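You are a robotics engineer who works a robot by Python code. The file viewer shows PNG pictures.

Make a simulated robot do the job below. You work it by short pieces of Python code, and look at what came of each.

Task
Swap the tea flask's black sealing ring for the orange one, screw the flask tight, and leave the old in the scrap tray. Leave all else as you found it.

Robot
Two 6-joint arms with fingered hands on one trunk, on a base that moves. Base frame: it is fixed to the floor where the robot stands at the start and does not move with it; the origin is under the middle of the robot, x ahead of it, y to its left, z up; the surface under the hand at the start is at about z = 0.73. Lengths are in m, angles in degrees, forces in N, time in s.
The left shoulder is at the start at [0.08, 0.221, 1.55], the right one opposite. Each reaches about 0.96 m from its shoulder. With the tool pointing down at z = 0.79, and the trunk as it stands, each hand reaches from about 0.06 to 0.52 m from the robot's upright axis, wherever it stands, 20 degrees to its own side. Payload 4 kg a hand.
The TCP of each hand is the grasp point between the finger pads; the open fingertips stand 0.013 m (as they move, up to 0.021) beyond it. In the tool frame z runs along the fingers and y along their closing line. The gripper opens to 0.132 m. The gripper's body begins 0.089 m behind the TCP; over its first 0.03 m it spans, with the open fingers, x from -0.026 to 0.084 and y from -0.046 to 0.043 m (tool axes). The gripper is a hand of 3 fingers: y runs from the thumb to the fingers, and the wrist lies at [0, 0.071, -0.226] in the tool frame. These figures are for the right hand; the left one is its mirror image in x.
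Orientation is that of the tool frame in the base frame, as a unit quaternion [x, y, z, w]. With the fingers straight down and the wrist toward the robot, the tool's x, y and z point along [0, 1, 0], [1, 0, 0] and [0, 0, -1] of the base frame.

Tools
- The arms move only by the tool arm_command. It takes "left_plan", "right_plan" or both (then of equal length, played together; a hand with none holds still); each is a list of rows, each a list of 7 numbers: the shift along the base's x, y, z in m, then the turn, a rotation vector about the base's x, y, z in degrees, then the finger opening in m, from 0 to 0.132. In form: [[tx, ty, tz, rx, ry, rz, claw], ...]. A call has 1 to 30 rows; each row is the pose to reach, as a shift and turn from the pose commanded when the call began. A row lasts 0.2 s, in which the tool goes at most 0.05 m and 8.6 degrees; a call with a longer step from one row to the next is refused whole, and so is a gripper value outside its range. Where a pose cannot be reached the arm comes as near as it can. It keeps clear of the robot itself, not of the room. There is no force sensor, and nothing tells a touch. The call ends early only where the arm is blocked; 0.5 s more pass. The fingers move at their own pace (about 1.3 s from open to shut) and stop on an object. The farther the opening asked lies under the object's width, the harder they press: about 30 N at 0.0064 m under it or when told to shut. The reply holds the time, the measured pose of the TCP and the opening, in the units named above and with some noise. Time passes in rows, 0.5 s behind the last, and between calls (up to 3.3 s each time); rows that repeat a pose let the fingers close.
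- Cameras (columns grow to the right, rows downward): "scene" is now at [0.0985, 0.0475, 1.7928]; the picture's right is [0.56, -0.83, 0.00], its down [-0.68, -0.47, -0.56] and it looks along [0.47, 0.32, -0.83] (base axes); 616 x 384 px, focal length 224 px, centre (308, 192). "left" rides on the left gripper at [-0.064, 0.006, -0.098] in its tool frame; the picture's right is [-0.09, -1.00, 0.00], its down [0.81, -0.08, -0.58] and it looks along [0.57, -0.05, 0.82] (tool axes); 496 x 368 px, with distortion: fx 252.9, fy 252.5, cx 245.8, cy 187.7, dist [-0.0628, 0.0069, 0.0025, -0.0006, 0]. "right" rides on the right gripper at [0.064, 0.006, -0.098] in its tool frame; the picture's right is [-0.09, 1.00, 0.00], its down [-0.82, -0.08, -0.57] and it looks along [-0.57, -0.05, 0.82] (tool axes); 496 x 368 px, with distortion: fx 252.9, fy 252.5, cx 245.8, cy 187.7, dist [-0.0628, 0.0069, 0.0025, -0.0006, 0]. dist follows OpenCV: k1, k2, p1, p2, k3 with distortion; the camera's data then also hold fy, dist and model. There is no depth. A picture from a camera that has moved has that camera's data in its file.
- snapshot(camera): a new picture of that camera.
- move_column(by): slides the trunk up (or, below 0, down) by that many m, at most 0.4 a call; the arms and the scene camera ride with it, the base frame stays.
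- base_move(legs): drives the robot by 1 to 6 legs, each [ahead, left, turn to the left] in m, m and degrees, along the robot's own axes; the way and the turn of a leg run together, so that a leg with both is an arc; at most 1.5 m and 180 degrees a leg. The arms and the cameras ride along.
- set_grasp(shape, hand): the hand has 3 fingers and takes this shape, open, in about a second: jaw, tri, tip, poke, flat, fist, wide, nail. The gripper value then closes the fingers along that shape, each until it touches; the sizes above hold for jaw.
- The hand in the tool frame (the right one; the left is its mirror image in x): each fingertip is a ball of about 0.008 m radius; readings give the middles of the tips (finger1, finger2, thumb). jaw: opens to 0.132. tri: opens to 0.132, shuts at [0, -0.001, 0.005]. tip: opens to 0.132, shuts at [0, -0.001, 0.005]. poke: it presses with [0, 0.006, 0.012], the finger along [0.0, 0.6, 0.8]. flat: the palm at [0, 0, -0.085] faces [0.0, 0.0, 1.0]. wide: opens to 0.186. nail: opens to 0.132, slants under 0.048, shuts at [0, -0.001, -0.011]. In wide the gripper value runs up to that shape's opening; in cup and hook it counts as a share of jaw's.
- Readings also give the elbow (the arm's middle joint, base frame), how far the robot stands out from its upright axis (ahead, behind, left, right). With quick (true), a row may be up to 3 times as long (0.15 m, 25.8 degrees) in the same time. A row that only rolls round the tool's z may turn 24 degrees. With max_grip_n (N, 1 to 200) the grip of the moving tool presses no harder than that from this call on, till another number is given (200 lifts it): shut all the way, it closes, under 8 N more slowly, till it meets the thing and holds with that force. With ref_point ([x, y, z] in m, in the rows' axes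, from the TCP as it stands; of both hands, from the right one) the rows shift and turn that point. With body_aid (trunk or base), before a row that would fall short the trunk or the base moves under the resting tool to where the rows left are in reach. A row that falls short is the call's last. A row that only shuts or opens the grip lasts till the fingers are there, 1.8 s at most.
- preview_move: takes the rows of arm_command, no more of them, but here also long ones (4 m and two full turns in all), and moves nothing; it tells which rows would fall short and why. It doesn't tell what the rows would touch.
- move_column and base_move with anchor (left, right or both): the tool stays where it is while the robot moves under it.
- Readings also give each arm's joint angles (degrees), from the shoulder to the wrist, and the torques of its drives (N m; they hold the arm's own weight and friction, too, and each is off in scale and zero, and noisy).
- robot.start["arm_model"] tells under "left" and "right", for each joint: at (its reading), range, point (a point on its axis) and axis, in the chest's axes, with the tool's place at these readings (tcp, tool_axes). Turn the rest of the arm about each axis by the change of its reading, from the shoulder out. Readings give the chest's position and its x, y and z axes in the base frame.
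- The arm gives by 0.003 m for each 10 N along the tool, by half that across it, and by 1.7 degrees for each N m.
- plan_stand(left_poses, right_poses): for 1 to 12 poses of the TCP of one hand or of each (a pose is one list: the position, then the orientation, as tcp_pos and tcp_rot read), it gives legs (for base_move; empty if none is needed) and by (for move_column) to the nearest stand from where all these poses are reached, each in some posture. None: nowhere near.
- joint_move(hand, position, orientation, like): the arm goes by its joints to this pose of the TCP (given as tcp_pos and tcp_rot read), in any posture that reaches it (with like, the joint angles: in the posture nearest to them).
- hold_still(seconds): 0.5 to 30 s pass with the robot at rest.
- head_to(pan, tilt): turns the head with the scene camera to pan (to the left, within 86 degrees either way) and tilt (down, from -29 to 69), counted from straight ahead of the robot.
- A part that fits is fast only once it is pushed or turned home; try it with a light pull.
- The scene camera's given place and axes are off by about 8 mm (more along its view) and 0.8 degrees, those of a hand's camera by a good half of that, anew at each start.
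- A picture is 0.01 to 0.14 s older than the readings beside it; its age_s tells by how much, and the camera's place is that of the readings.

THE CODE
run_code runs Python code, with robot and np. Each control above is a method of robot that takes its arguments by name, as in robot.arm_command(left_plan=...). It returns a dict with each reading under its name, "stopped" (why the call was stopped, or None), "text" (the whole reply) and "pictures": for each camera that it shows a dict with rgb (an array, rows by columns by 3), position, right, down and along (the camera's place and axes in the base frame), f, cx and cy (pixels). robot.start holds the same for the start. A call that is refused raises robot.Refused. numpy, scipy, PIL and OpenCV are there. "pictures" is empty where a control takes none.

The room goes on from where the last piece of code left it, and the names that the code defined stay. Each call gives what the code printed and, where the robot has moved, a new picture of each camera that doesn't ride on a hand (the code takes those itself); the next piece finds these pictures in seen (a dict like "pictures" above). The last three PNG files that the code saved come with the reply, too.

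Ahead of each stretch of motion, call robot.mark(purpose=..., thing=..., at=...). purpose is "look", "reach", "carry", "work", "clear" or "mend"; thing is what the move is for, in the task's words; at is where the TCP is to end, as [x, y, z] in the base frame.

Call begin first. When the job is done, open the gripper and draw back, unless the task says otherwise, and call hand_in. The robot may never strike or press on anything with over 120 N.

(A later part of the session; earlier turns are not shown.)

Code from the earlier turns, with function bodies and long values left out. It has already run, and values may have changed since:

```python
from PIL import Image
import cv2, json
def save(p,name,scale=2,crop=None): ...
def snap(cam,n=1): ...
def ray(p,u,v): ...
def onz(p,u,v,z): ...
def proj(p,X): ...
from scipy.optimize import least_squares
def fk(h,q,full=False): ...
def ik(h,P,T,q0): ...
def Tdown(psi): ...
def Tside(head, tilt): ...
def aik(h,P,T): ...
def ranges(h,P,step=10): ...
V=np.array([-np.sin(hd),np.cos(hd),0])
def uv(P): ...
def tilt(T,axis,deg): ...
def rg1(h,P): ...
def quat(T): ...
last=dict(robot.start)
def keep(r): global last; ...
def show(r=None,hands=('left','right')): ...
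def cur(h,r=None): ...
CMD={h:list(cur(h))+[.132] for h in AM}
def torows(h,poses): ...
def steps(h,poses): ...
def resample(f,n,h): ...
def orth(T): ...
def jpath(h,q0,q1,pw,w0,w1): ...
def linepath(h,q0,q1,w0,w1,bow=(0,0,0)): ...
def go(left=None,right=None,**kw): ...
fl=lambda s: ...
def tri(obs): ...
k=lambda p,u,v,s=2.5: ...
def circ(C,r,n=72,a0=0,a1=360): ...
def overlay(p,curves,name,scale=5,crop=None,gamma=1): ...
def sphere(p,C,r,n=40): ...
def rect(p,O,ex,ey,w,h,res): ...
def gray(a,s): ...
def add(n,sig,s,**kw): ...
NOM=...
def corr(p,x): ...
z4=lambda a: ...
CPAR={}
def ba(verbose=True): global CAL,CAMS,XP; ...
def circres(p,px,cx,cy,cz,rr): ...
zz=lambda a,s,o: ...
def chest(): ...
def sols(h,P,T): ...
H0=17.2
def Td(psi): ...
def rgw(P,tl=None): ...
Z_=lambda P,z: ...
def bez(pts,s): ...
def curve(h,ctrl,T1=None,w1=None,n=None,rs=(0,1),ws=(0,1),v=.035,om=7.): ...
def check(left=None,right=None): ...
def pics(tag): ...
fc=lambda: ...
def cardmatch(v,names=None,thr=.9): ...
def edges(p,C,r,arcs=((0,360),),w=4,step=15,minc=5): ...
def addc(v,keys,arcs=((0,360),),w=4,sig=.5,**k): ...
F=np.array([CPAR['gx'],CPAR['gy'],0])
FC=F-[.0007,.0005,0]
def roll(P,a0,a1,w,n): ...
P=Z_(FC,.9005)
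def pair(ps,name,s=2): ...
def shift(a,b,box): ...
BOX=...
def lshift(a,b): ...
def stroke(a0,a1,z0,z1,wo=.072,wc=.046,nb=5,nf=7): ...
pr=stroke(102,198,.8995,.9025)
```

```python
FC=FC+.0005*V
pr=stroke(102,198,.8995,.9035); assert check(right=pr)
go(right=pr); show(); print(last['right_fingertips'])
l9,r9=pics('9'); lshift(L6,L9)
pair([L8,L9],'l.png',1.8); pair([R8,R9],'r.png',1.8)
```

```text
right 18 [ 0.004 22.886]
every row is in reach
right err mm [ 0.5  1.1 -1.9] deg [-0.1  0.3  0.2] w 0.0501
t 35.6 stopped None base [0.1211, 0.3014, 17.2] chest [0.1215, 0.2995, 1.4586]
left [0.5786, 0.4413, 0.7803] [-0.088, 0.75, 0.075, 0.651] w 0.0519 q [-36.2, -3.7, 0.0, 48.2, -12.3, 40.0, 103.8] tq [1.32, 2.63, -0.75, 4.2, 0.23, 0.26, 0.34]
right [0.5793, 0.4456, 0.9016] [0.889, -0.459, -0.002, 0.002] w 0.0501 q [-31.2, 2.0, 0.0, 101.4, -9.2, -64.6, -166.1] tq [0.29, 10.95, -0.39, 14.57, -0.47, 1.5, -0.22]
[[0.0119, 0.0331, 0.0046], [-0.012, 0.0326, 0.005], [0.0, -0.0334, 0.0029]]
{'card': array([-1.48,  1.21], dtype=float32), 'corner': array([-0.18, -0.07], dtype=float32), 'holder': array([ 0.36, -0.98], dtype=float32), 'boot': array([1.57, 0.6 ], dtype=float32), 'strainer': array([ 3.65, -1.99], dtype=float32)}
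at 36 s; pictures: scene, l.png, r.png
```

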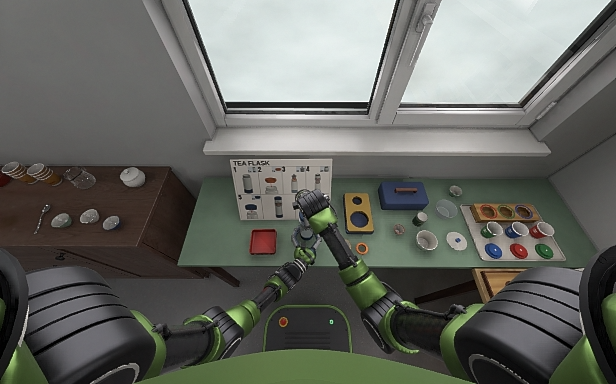

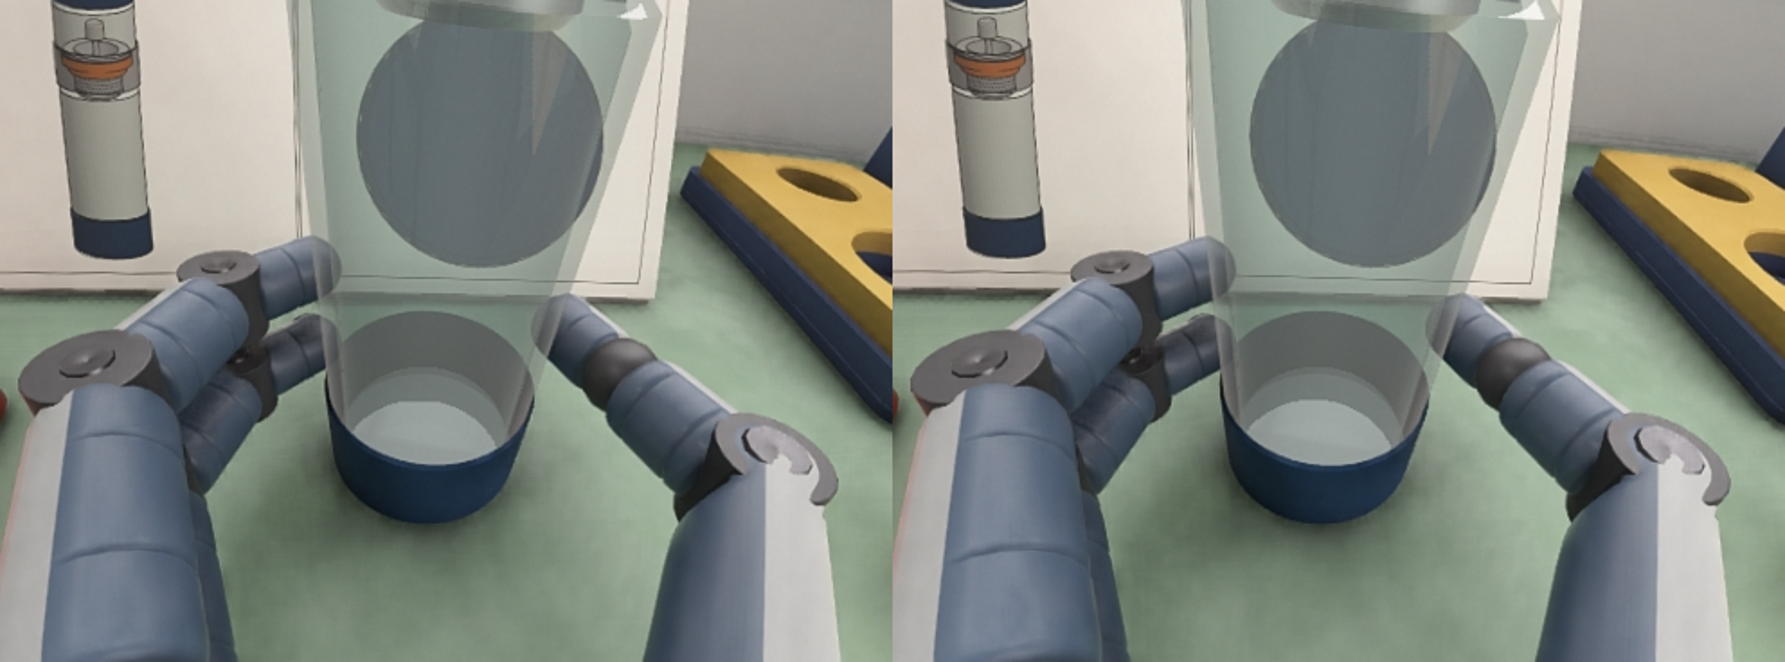

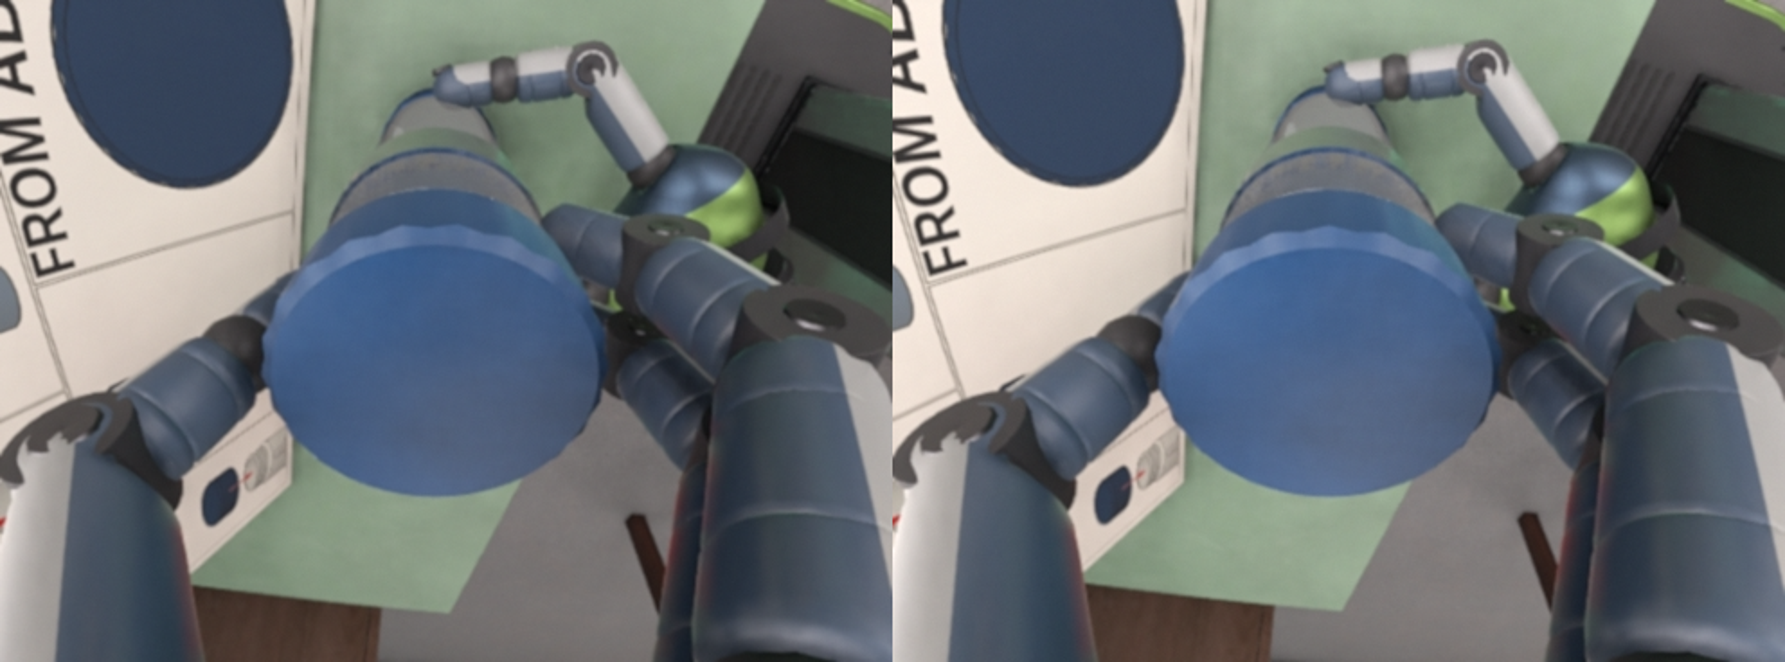

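```python
def fitc(p,C,r,arcs=((0,360),),free='xyz',w=4,step=6,it=2,ret=False,**k):
    x=np.array([*C,r],float); idx=['xyzr'.index(a) for a in free]
    for i in range(it):
        e=edges(p,x[:3],x[3],arcs,w if i==0 else 2.5,step,**k)
        def f(y):
            z=x.copy(); z[idx]=y; return circres(p,e,*z)
        s=least_squares(f,x[idx],x_scale=.001,loss='soft_l1',f_scale=.5); x[idx]=s.x
    return (x,len(e),round(float(np.median(np.abs(s.fun))),2))+((e,) if ret else ())
def intool(p,h='right'):
    q=corr(NOM[h],CAL[h]); q['rgb']=p['rgb']; return q
for n,p in (('R6',R6),('R7',R7),('R8',R8),('R9',R9)):
    q=intool(p); print(n,fitc(q,[0,0,-.0345],.0283,((20,160),(215,325)),w=5),fitc(q,[0,0,-.016],.0298,((220,320),),free='z',w=5))
```

```text
R6 (array([ 0.0009,  0.0011, -0.0366,  0.0283]), 30, 0.64) (array([ 0.    ,  0.    , -0.0138,  0.0298]), 10, 1.22)
R7 (array([ 0.0003,  0.0015, -0.0354,  0.0283]), 37, 0.1) (array([ 0.    ,  0.    , -0.0129,  0.0298]), 11, 1.13)
R8 (array([ 0.0011,  0.0006, -0.0362,  0.0283]), 37, 0.16) (array([ 0.    ,  0.    , -0.0114,  0.0298]), 13, 0.4)
R9 (array([ 0.0006,  0.0008, -0.0359,  0.0283]), 38, 0.1) (array([ 0.    ,  0.    , -0.0121,  0.0298]), 12, 0.59)
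at 36 s; pictures: none, as the robot has not moved
```

```python
def lidz(p):
    x=fitc(intool(p),[0.0006,0.001,-.036],.0283,((20,160),(215,325)),w=6)[0]; print('lid in tool',x,'top z',round(last['right_tcp_pos'][2]-x[2],4)); return x
pr=stroke(103,198,.9005,.9045); assert check(right=pr)
go(right=pr); show(); 
l10,r10=pics('10'); lshift(L6,L10); lidz(R10)
pair([L10,R10],'l.png',1.8)
```

```text
right 18 [ 0.004 22.648]
every row is in reach
right err mm [ 0.9  1.1 -2.2] deg [-0.2  0.2 -0.2] w 0.0497
t 41.3 stopped None base [0.1212, 0.3014, 17.2] chest [0.1215, 0.2995, 1.4586]
left [0.5784, 0.4413, 0.7804] [-0.088, 0.75, 0.075, 0.651] w 0.0519 q [-36.2, -3.7, 0.0, 48.2, -12.2, 40.0, 103.8] tq [1.4, 2.57, -1.28, 4.29, 0.26, 0.2, 0.4]
right [0.5797, 0.4456, 0.9023] [0.887, -0.462, -0.001, 0.002] w 0.0497 q [-31.2, 2.0, 0.0, 101.5, -9.2, -64.8, -165.9] tq [0.1, 11.86, -0.5, 14.69, -0.5, 1.35, -0.15]
{'card': array([-1.34,  1.5 ], dtype=float32), 'corner': array([-0.28, -0.16], dtype=float32), 'holder': array([ 0.1 , -0.71], dtype=float32), 'boot': array([1.62, 0.76], dtype=float32), 'strainer': array([ 4.21, -2.17], dtype=float32)}
lid in tool [ 0.0001  0.0006 -0.036   0.0283] top z 0.9383
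at 41 s; pictures: scene, l.png
```

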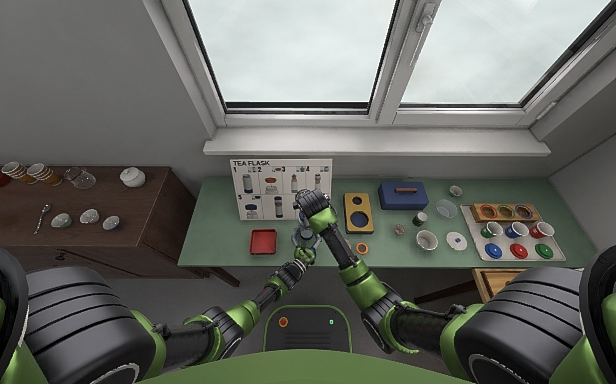

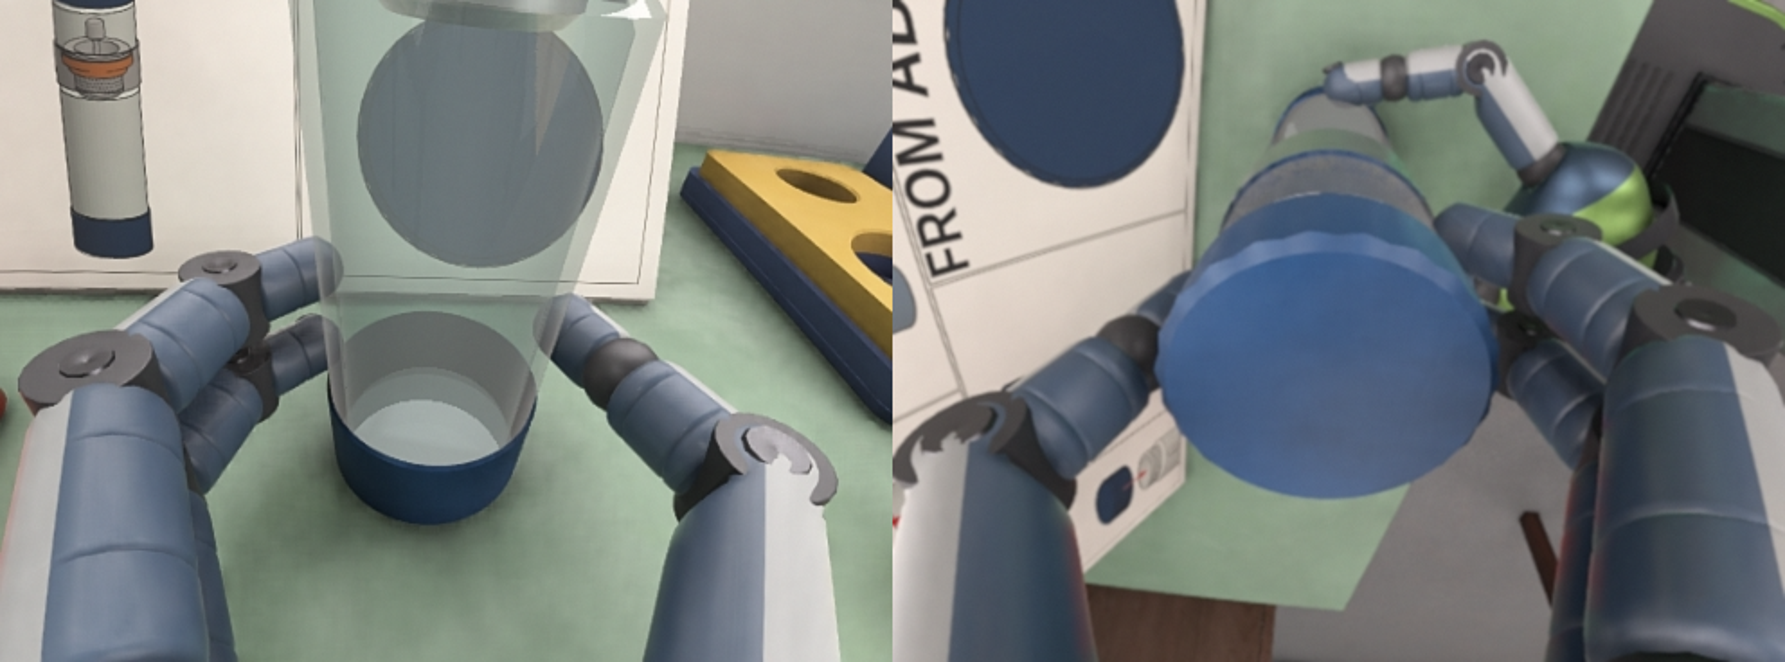

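```python
turned=382; z0=.9010
for i in range(2):
    pr=stroke(103,198,z0,z0+.004); assert check(right=pr)
    go(right=pr); turned+=95; show(hands=('right',))
    l11,r11=pics('11'); lshift(L6,L11); lidz(R11); print(turned,last['left_joint torques'])
    if last['right_tcp_pos'][2]-CMD['right'][0][2]>-.0010 or last['right_joint torques'][3]<12.8: print('free?'); break
    z0+=.0005
pair([L11,R11],'l.png',1.8)
```

```text
right 18 [ 0.004 22.648]
every row is in reach
right err mm [ 1.   1.6 -2.4] deg [-0.1  0.1 -0.1] w 0.0497
t 47.2 stopped None base [0.1211, 0.3014, 17.2] chest [0.1215, 0.2996, 1.4586]
right [0.5798, 0.4461, 0.9026] [0.887, -0.461, 0.0, 0.001] w 0.0497 q [-31.3, 2.0, 0.0, 101.6, -9.5, -64.7, -165.8] tq [0.6, 11.59, -0.5, 14.65, -0.68, 1.3, -0.34]
{'card': array([-1.86,  2.28], dtype=float32), 'corner': array([-0.25, -0.1 ], dtype=float32), 'holder': array([ 0.48, -1.35], dtype=float32), 'boot': array([2.06, 1.3 ], dtype=float32), 'strainer': array([ 5.11, -3.21], dtype=float32)}
lid in tool [ 0.003   0.001  -0.037   0.0283] top z 0.9396
477 [1.87, 2.15, -0.48, 4.23, 0.44, 0.35, 0.5]
right 18 [ 0.004 22.648]
every row is in reach
right err mm [ 0.8 -0.  -1.5] deg [-0.6  0.2 -0.1] w 0.0497
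t 53.1 stopped None base [0.1211, 0.3014, 17.2] chest [0.1213, 0.2996, 1.4586]
right [0.5796, 0.4445, 0.904] [0.887, -0.461, 0.001, 0.005] w 0.0497 q [-31.3, 2.2, 0.0, 101.5, -9.6, -65.2, -165.8] tq [0.64, 10.84, -0.22, 12.94, -0.64, 1.23, -0.32]
{'card': array([-1.71,  1.79], dtype=float32), 'corner': array([-0.14, -0.18], dtype=float32), 'holder': array([ 0.3 , -1.12], dtype=float32), 'boot': array([2.3 , 1.55], dtype=float32), 'strainer': array([ 5.39, -3.37], dtype=float32)}
lid in tool [ 0.0024  0.0003 -0.0369  0.0283] top z 0.9409
572 [1.89, 2.13, -1.1, 4.05, 0.28, 0.46, 0.35]
at 53 s; pictures: scene, l.png
```

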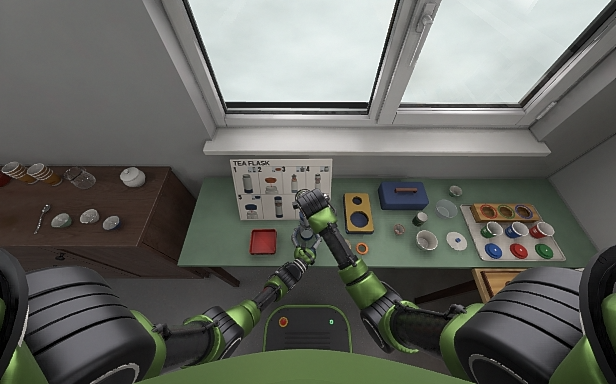

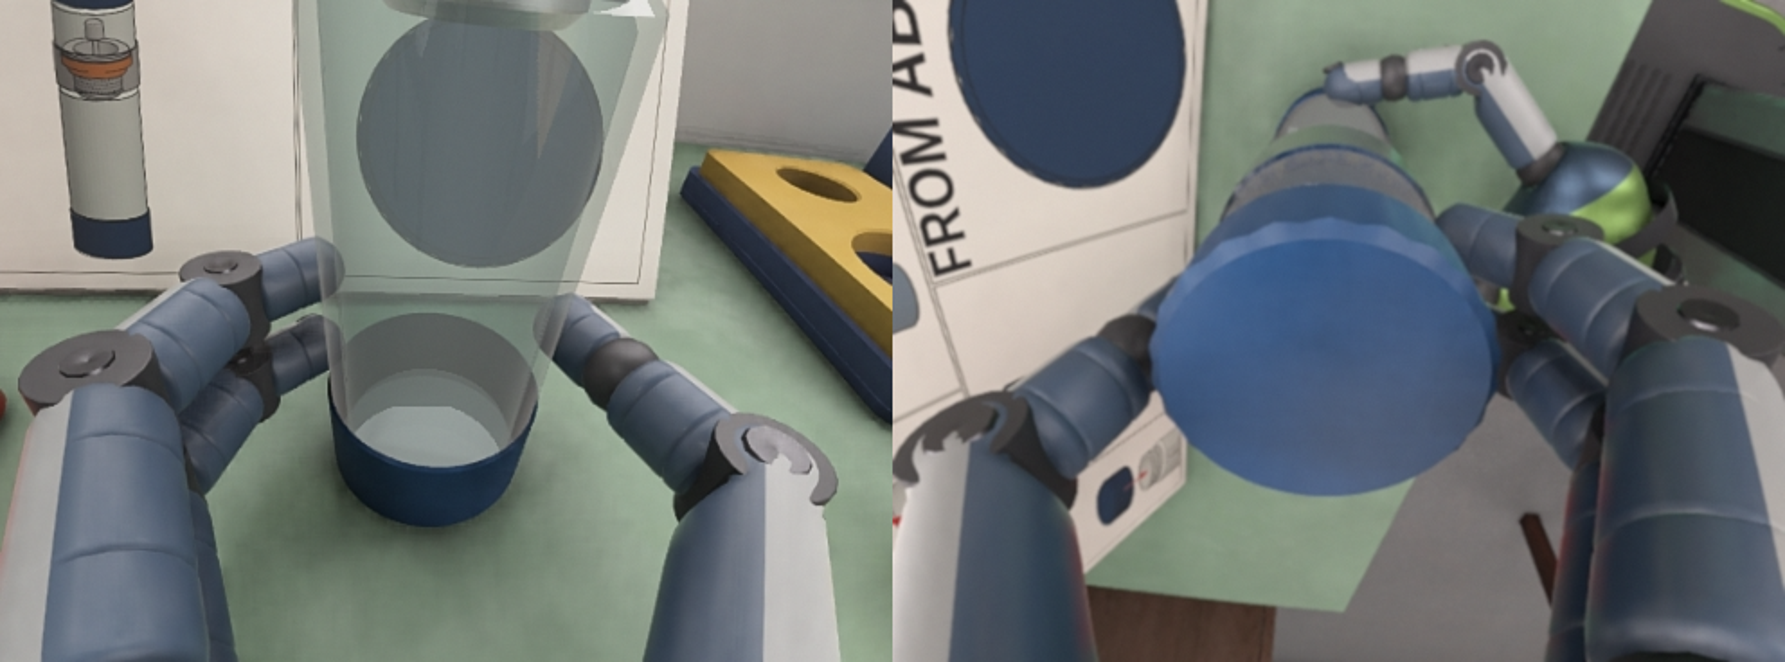

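```python
def psi_now():
    Tc=CMD['right'][1]; return (np.degrees(np.arctan2(Tc[1,1],Tc[0,1]))-H0)%360
def back(a0,z0,wo=.072,nb=5):
    Pc,Tc,_=CMD['right']; P0=Z_(FC,z0)
    return [(Pc,Tc,.06),(P0,Tc,wo)]+roll(P0,psi_now(),a0,wo,nb)
def fwd(a1,z0,z1,wc=.046,nf=7):
    a0=psi_now(); P0=Z_(FC,z0); P1=Z_(FC,z1); s=np.sign(a1-a0)
    return [(P0,Td(a0),w) for w in (.058,wc,wc)]+[(P1,Td(a0+6*s),wc)]+roll(P1,a0+6*s,a1,wc,nf)
pr=back(103,.9025); assert check(right=pr); go(right=pr); show()
l12,r12=pics('12'); lshift(L6,L12); x=lidz(R12)
P,T=cur('right'); print('lid centre',P+T@x[:3],'F',F,'CMD',CMD['right'][0])
pair([L12,R12],'l.png',1.8)
```

```text
right 7 [ 0.003 22.648]
every row is in reach
right err mm [ 2.5  1.  -1. ] deg [0.  0.  0.2] w 0.0708
t 55.9 stopped None base [0.1211, 0.3014, 17.2] chest [0.1212, 0.2997, 1.4586]
left [0.579, 0.4418, 0.7794] [-0.088, 0.751, 0.074, 0.651] w 0.0512 q [-36.2, -3.7, 0.0, 48.0, -12.3, 40.2, 103.9] tq [1.32, 4.02, -1.02, 4.75, 0.13, 0.69, 0.09]
right [0.5813, 0.4455, 0.9015] [-0.262, 0.965, 0.0, 0.0] w 0.0708 q [-37.2, 16.3, 0.0, 83.2, -39.5, -112.4, -77.4] tq [-1.04, 11.75, -0.29, 8.91, -0.48, -0.06, -0.02]
{'card': array([-0.81, -0.11], dtype=float32), 'corner': array([-0.14, -0.89], dtype=float32), 'holder': array([ 0.09, -1.03], dtype=float32), 'boot': array([2.2 , 1.71], dtype=float32), 'strainer': array([ 2.34, -1.01], dtype=float32)}
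lid in tool [ 0.0013 -0.0018 -0.0372  0.0283] top z 0.9387
lid centre [0.581  0.4433 0.9387] F [0.5797 0.4446 0.    ] CMD [0.5788 0.4445 0.9025]
at 56 s; pictures: scene, l.png
```

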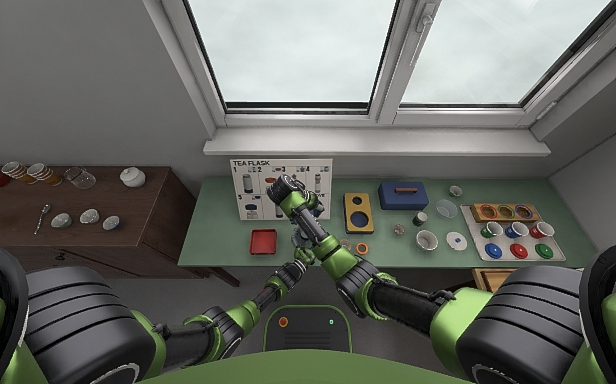

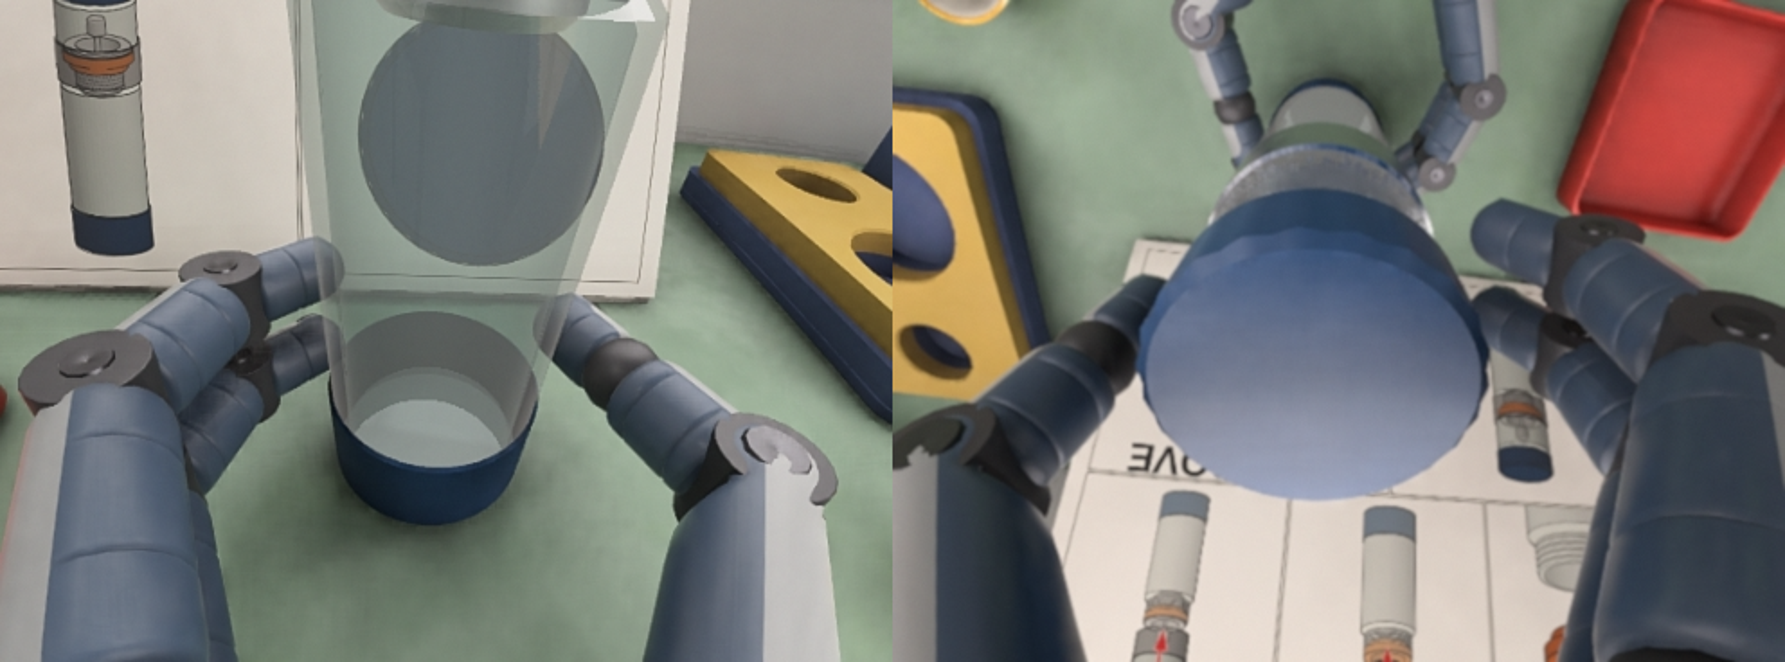

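```python
FC=FC+[.0002,-.0018,0]
pr=fwd(198,.9025,.9065); assert check(right=pr); go(right=pr); turned+=95; show()
l13,r13=pics('13'); lshift(L12,L13); x=lidz(R13)
pair([L13,R13],'l.png',1.8)
```

```text
right 11 [ 0.004 15.205]
every row is in reach
right err mm [ 1.2  1.  -1. ] deg [-0.4 -0.2 -0.1] w 0.0501
t 59.1 stopped None base [0.1211, 0.3014, 17.2] chest [0.1215, 0.2996, 1.4586]
left [0.5788, 0.4415, 0.7811] [-0.085, 0.75, 0.077, 0.651] w 0.0512 q [-36.3, -3.7, 0.0, 48.3, -12.2, 39.7, 103.6] tq [2.21, 1.99, -0.94, 3.9, 0.73, 0.22, 0.44]
right [0.5802, 0.4437, 0.9055] [0.888, -0.461, 0.003, 0.002] w 0.0501 q [-31.1, 1.8, 0.0, 102.1, -9.5, -65.0, -166.2] tq [1.02, 10.45, -0.52, 14.5, -0.76, 1.19, -0.43]
{'card': array([-1.26,  2.63], dtype=float32), 'corner': array([-0.19,  0.67], dtype=float32), 'holder': array([ 0.22, -0.49], dtype=float32), 'boot': array([-0.19,  0.03], dtype=float32), 'strainer': array([ 3.21, -1.87], dtype=float32)}
lid in tool [ 0.0019  0.0008 -0.0372  0.0283] top z 0.9427
at 59 s; pictures: scene, l.png
```

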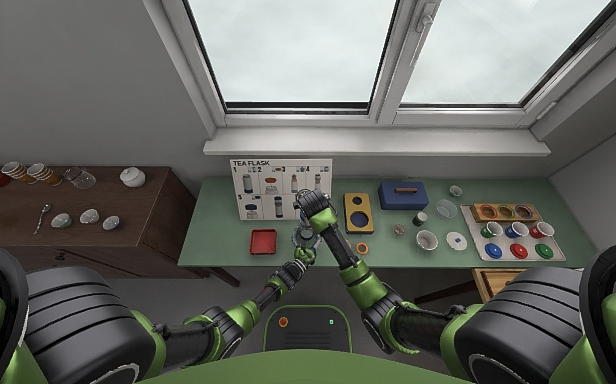

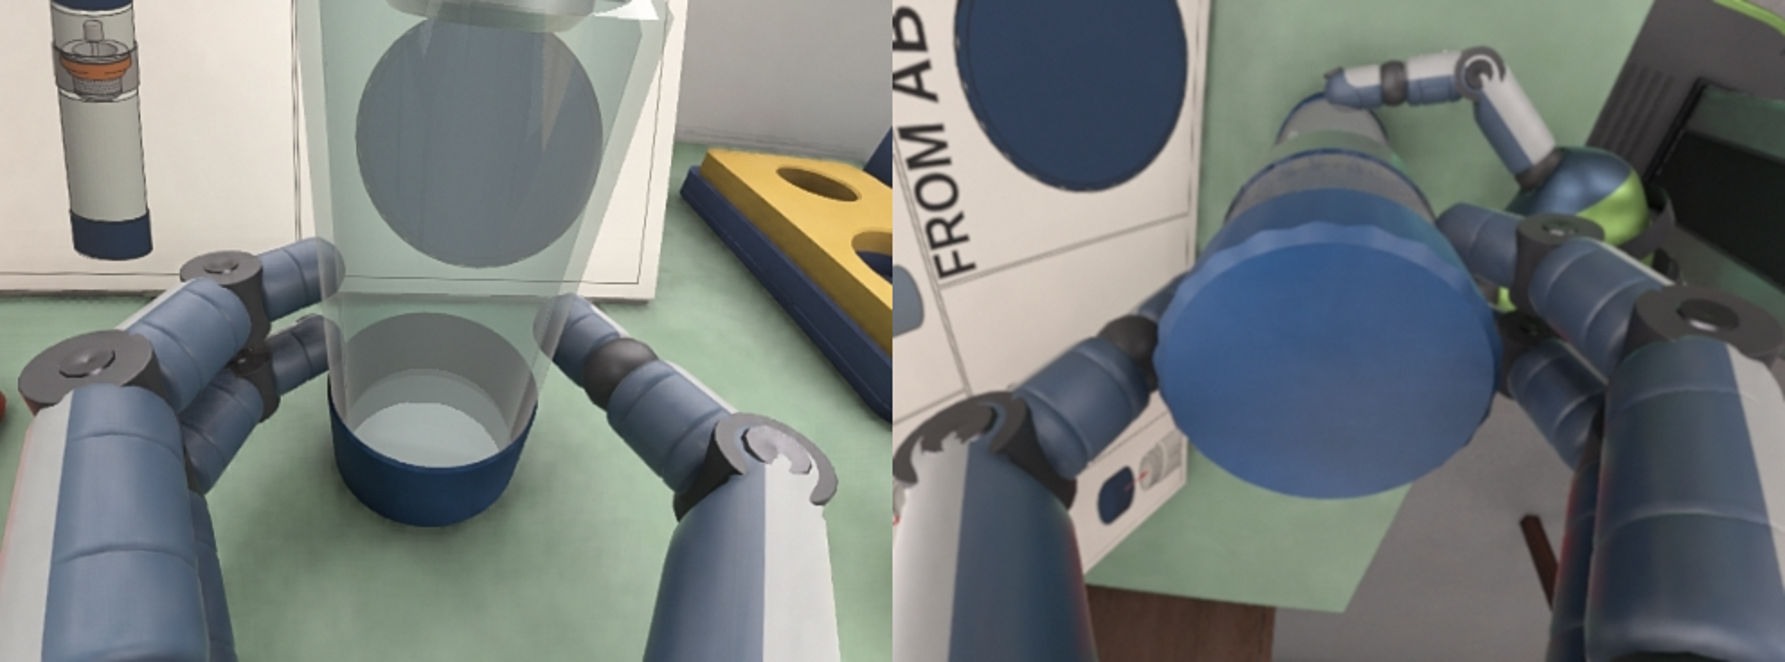

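```python
z0=.9030
for i in range(2):
    pr=stroke(104,198,z0,z0+.0035); assert check(right=pr)
    go(right=pr); turned+=94; show(hands=('right',))
    l14,r14=pics('14'); lshift(L12,L14); lidz(R14); print(turned,last['left_joint torques'])
    if last['left_joint torques'][1]>3.1: print('free?'); break
    z0+=.0007
pair([L14,R14],'l.png',1.8)
```

```text
right 18 [ 0.003 22.41 ]
every row is in reach
right err mm [1.5 1.7 0.6] deg [-0.1  0.1  0.1] w 0.0503
t 65.0 stopped None base [0.1211, 0.3014, 17.2] chest [0.1209, 0.2994, 1.4586]
right [0.5805, 0.4444, 0.9071] [0.888, -0.459, 0.0, 0.001] w 0.0503 q [-31.0, 1.9, 0.0, 102.4, -9.1, -65.2, -166.4] tq [1.02, 8.84, -0.34, 10.27, -0.7, 0.75, -0.41]
{'card': array([-0.6 ,  0.76], dtype=float32), 'corner': array([ 0.24, -0.46], dtype=float32), 'holder': array([ 0.16, -0.07], dtype=float32), 'boot': array([0.07, 0.3 ], dtype=float32), 'strainer': array([ 1.59, -1.29], dtype=float32)}
lid in tool [ 0.0002  0.0016 -0.0367  0.0283] top z 0.9438
761 [1.35, 3.17, -0.9, 4.41, 0.38, 0.32, 0.15]
free?
at 65 s; pictures: scene, l.png
```

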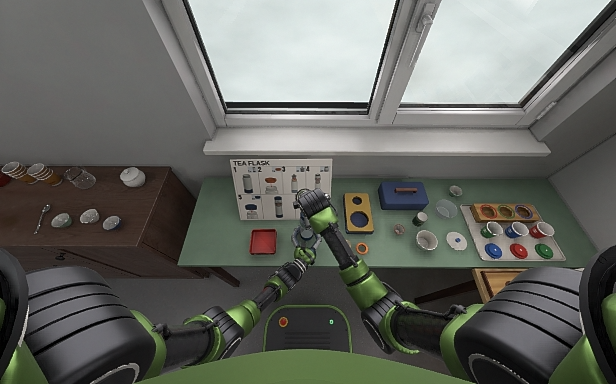

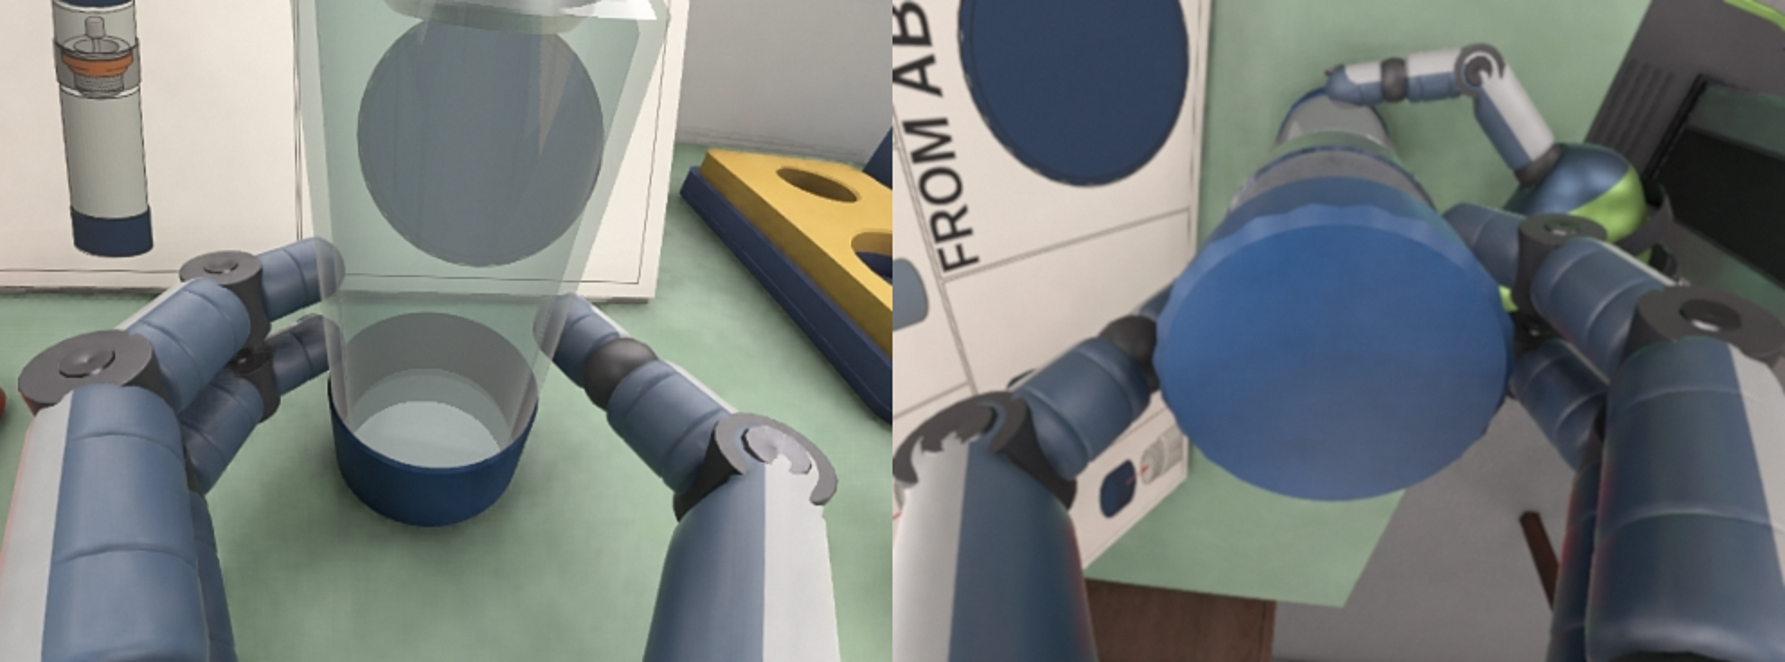

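```python
q=intool(R14)
x,n_,res=fitc(q,[0.003,0.002,-.040],.0283,((20,160),(215,325)),w=6,it=3); print(x,n_,res)
print(fitc(q,x[:3],.0283,((20,160),(215,325)),free='xyzr',w=3))
def cyl(x,y,ztop): return [circ([x,y,ztop],.0283),circ([x,y,ztop+.0193],.030),circ([x,y,ztop+.053],.0297),circ([x,y,ztop+.080],.0297)]
a=overlay(q,[c_[::2] for c_ in cyl(*x[:3])],None,4,(130,40,360,290)); q2=intool(R13); b=overlay(q2,[c_[::2] for c_ in cyl(.0019,.0008,-.0372)],None,4,(130,40,360,290))
Image.fromarray(np.hstack([b,a])).save('r.png'); print(last['right_fingertips'])
```

```text
[ 0.0046  0.0019 -0.0395  0.0283] 27 0.56
(array([-0.547 , -0.0446,  0.569 ,  0.3436]), 37, 0.67)
[[0.0123, 0.0352, 0.0046], [-0.0117, 0.034, 0.0048], [-0.0002, -0.0319, 0.0031]]
at 65 s; pictures: r.png
```

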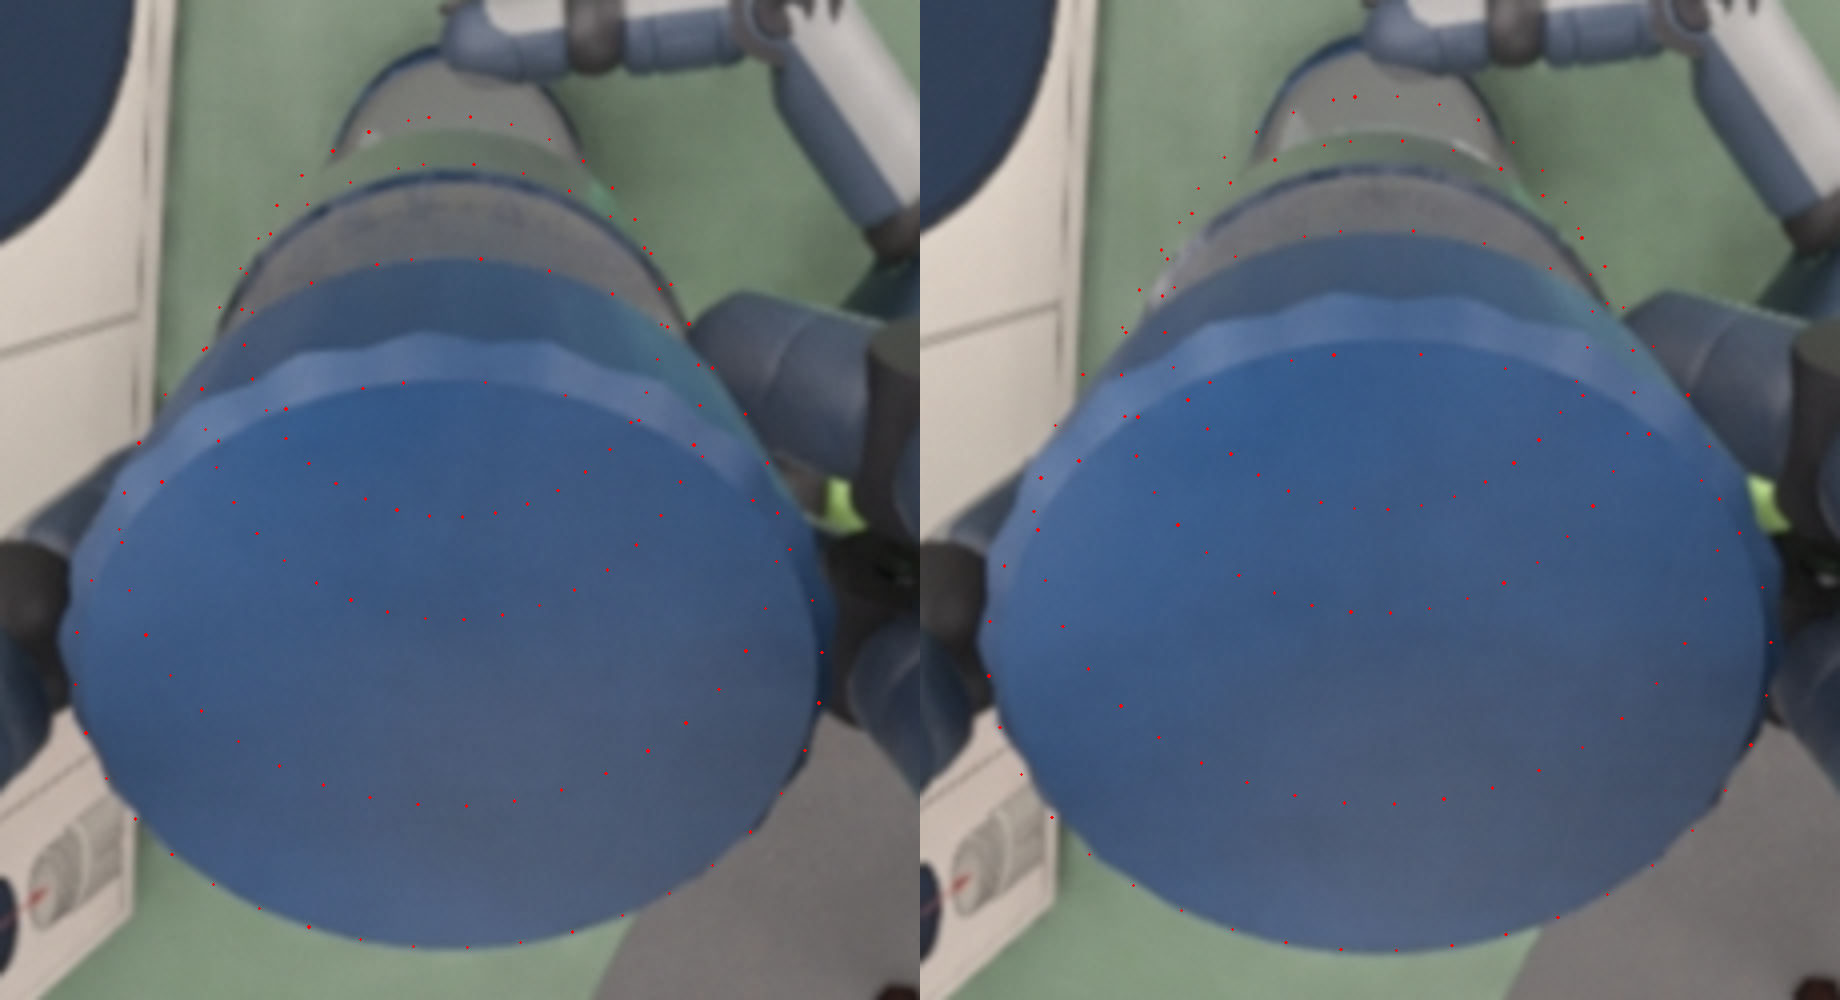

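```python
robot.mark(purpose='carry',thing='tea flask upper chamber',at=Z_(FC,.92).tolist())
pr=[(Z_(FC,z),Td(198),.046) for z in (.9095,.914,.920)]
go(right=pr); show()
l15,r15=pics('15'); lshift(L12,L15)
print(fitc(intool(R15),[0.004,0.002,-.040],.0283,((20,160),(215,325)),w=6,it=3))
pair([L15,R15],'l.png',1.8)
```

```text
right err mm [0.7 1.1 0.4] deg [-0.   0.2  0.1] w 0.0503
t 66.0 stopped None base [0.1212, 0.3014, 17.2] chest [0.1211, 0.2994, 1.4586]
left [0.579, 0.4425, 0.7792] [-0.089, 0.75, 0.073, 0.651] w 0.0514 q [-36.2, -3.6, 0.0, 48.0, -12.3, 40.2, 104.0] tq [1.18, 3.05, -1.28, 5.02, 0.21, 0.54, 0.17]
right [0.5797, 0.4438, 0.9204] [0.888, -0.459, -0.001, 0.001] w 0.0503 q [-31.1, 2.1, 0.0, 104.2, -9.0, -67.3, -166.6] tq [-0.8, 8.79, -0.41, 11.38, -0.52, 0.64, -0.21]
{'card': array([-0.37, -0.1 ], dtype=float32), 'corner': array([ 0.04, -0.02], dtype=float32), 'holder': array([ 0.14, -0.13], dtype=float32), 'boot': array([0.04, 0.35], dtype=float32), 'strainer': array([1.86, 2.8 ], dtype=float32)}
(array([ 0.0037,  0.0021, -0.0392,  0.0283]), 37, 0.43)
at 66 s; pictures: scene, l.png
```

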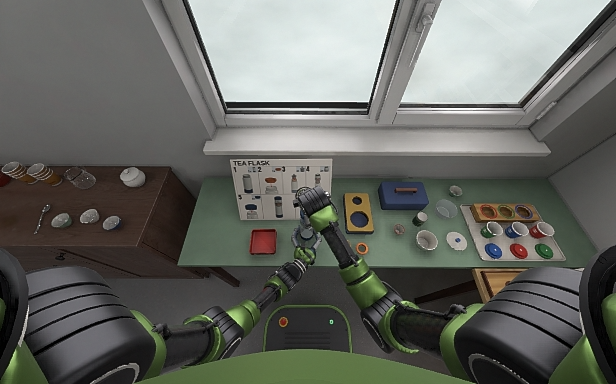

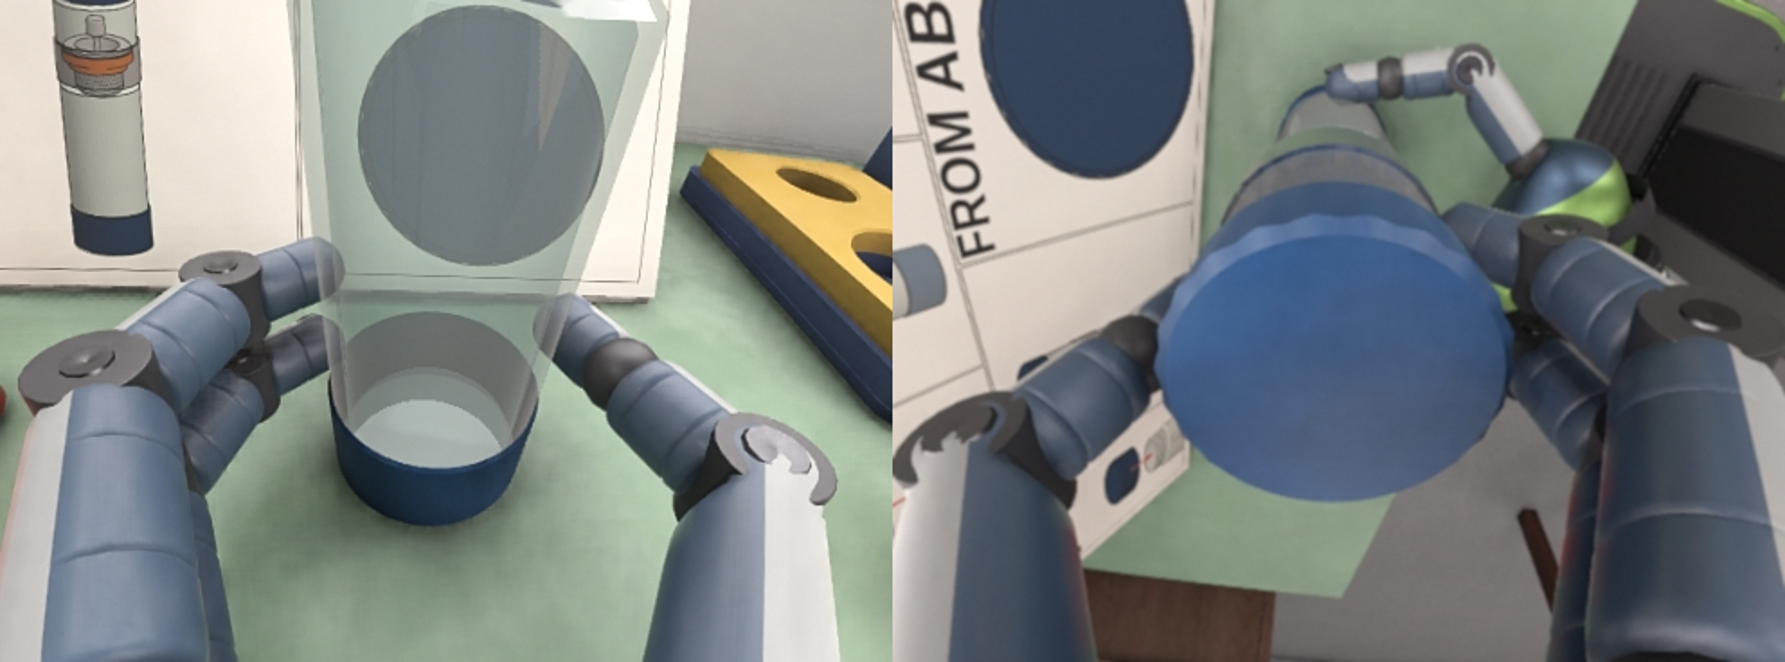

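```python
ims=[Image.fromarray(p['rgb'][0:45,150:390]).resize((1440,270),Image.BICUBIC) for p in (L6,L12,L14,L15)]
Image.fromarray(np.vstack(ims)).save('l.png')
S15=snap('scene'); save(S15,'s.png',12,(280,195,345,270))
save(R15,'r.png',7,(160,30,340,140))
```

```text
at 66 s; pictures: l.png, s.png, r.png
```

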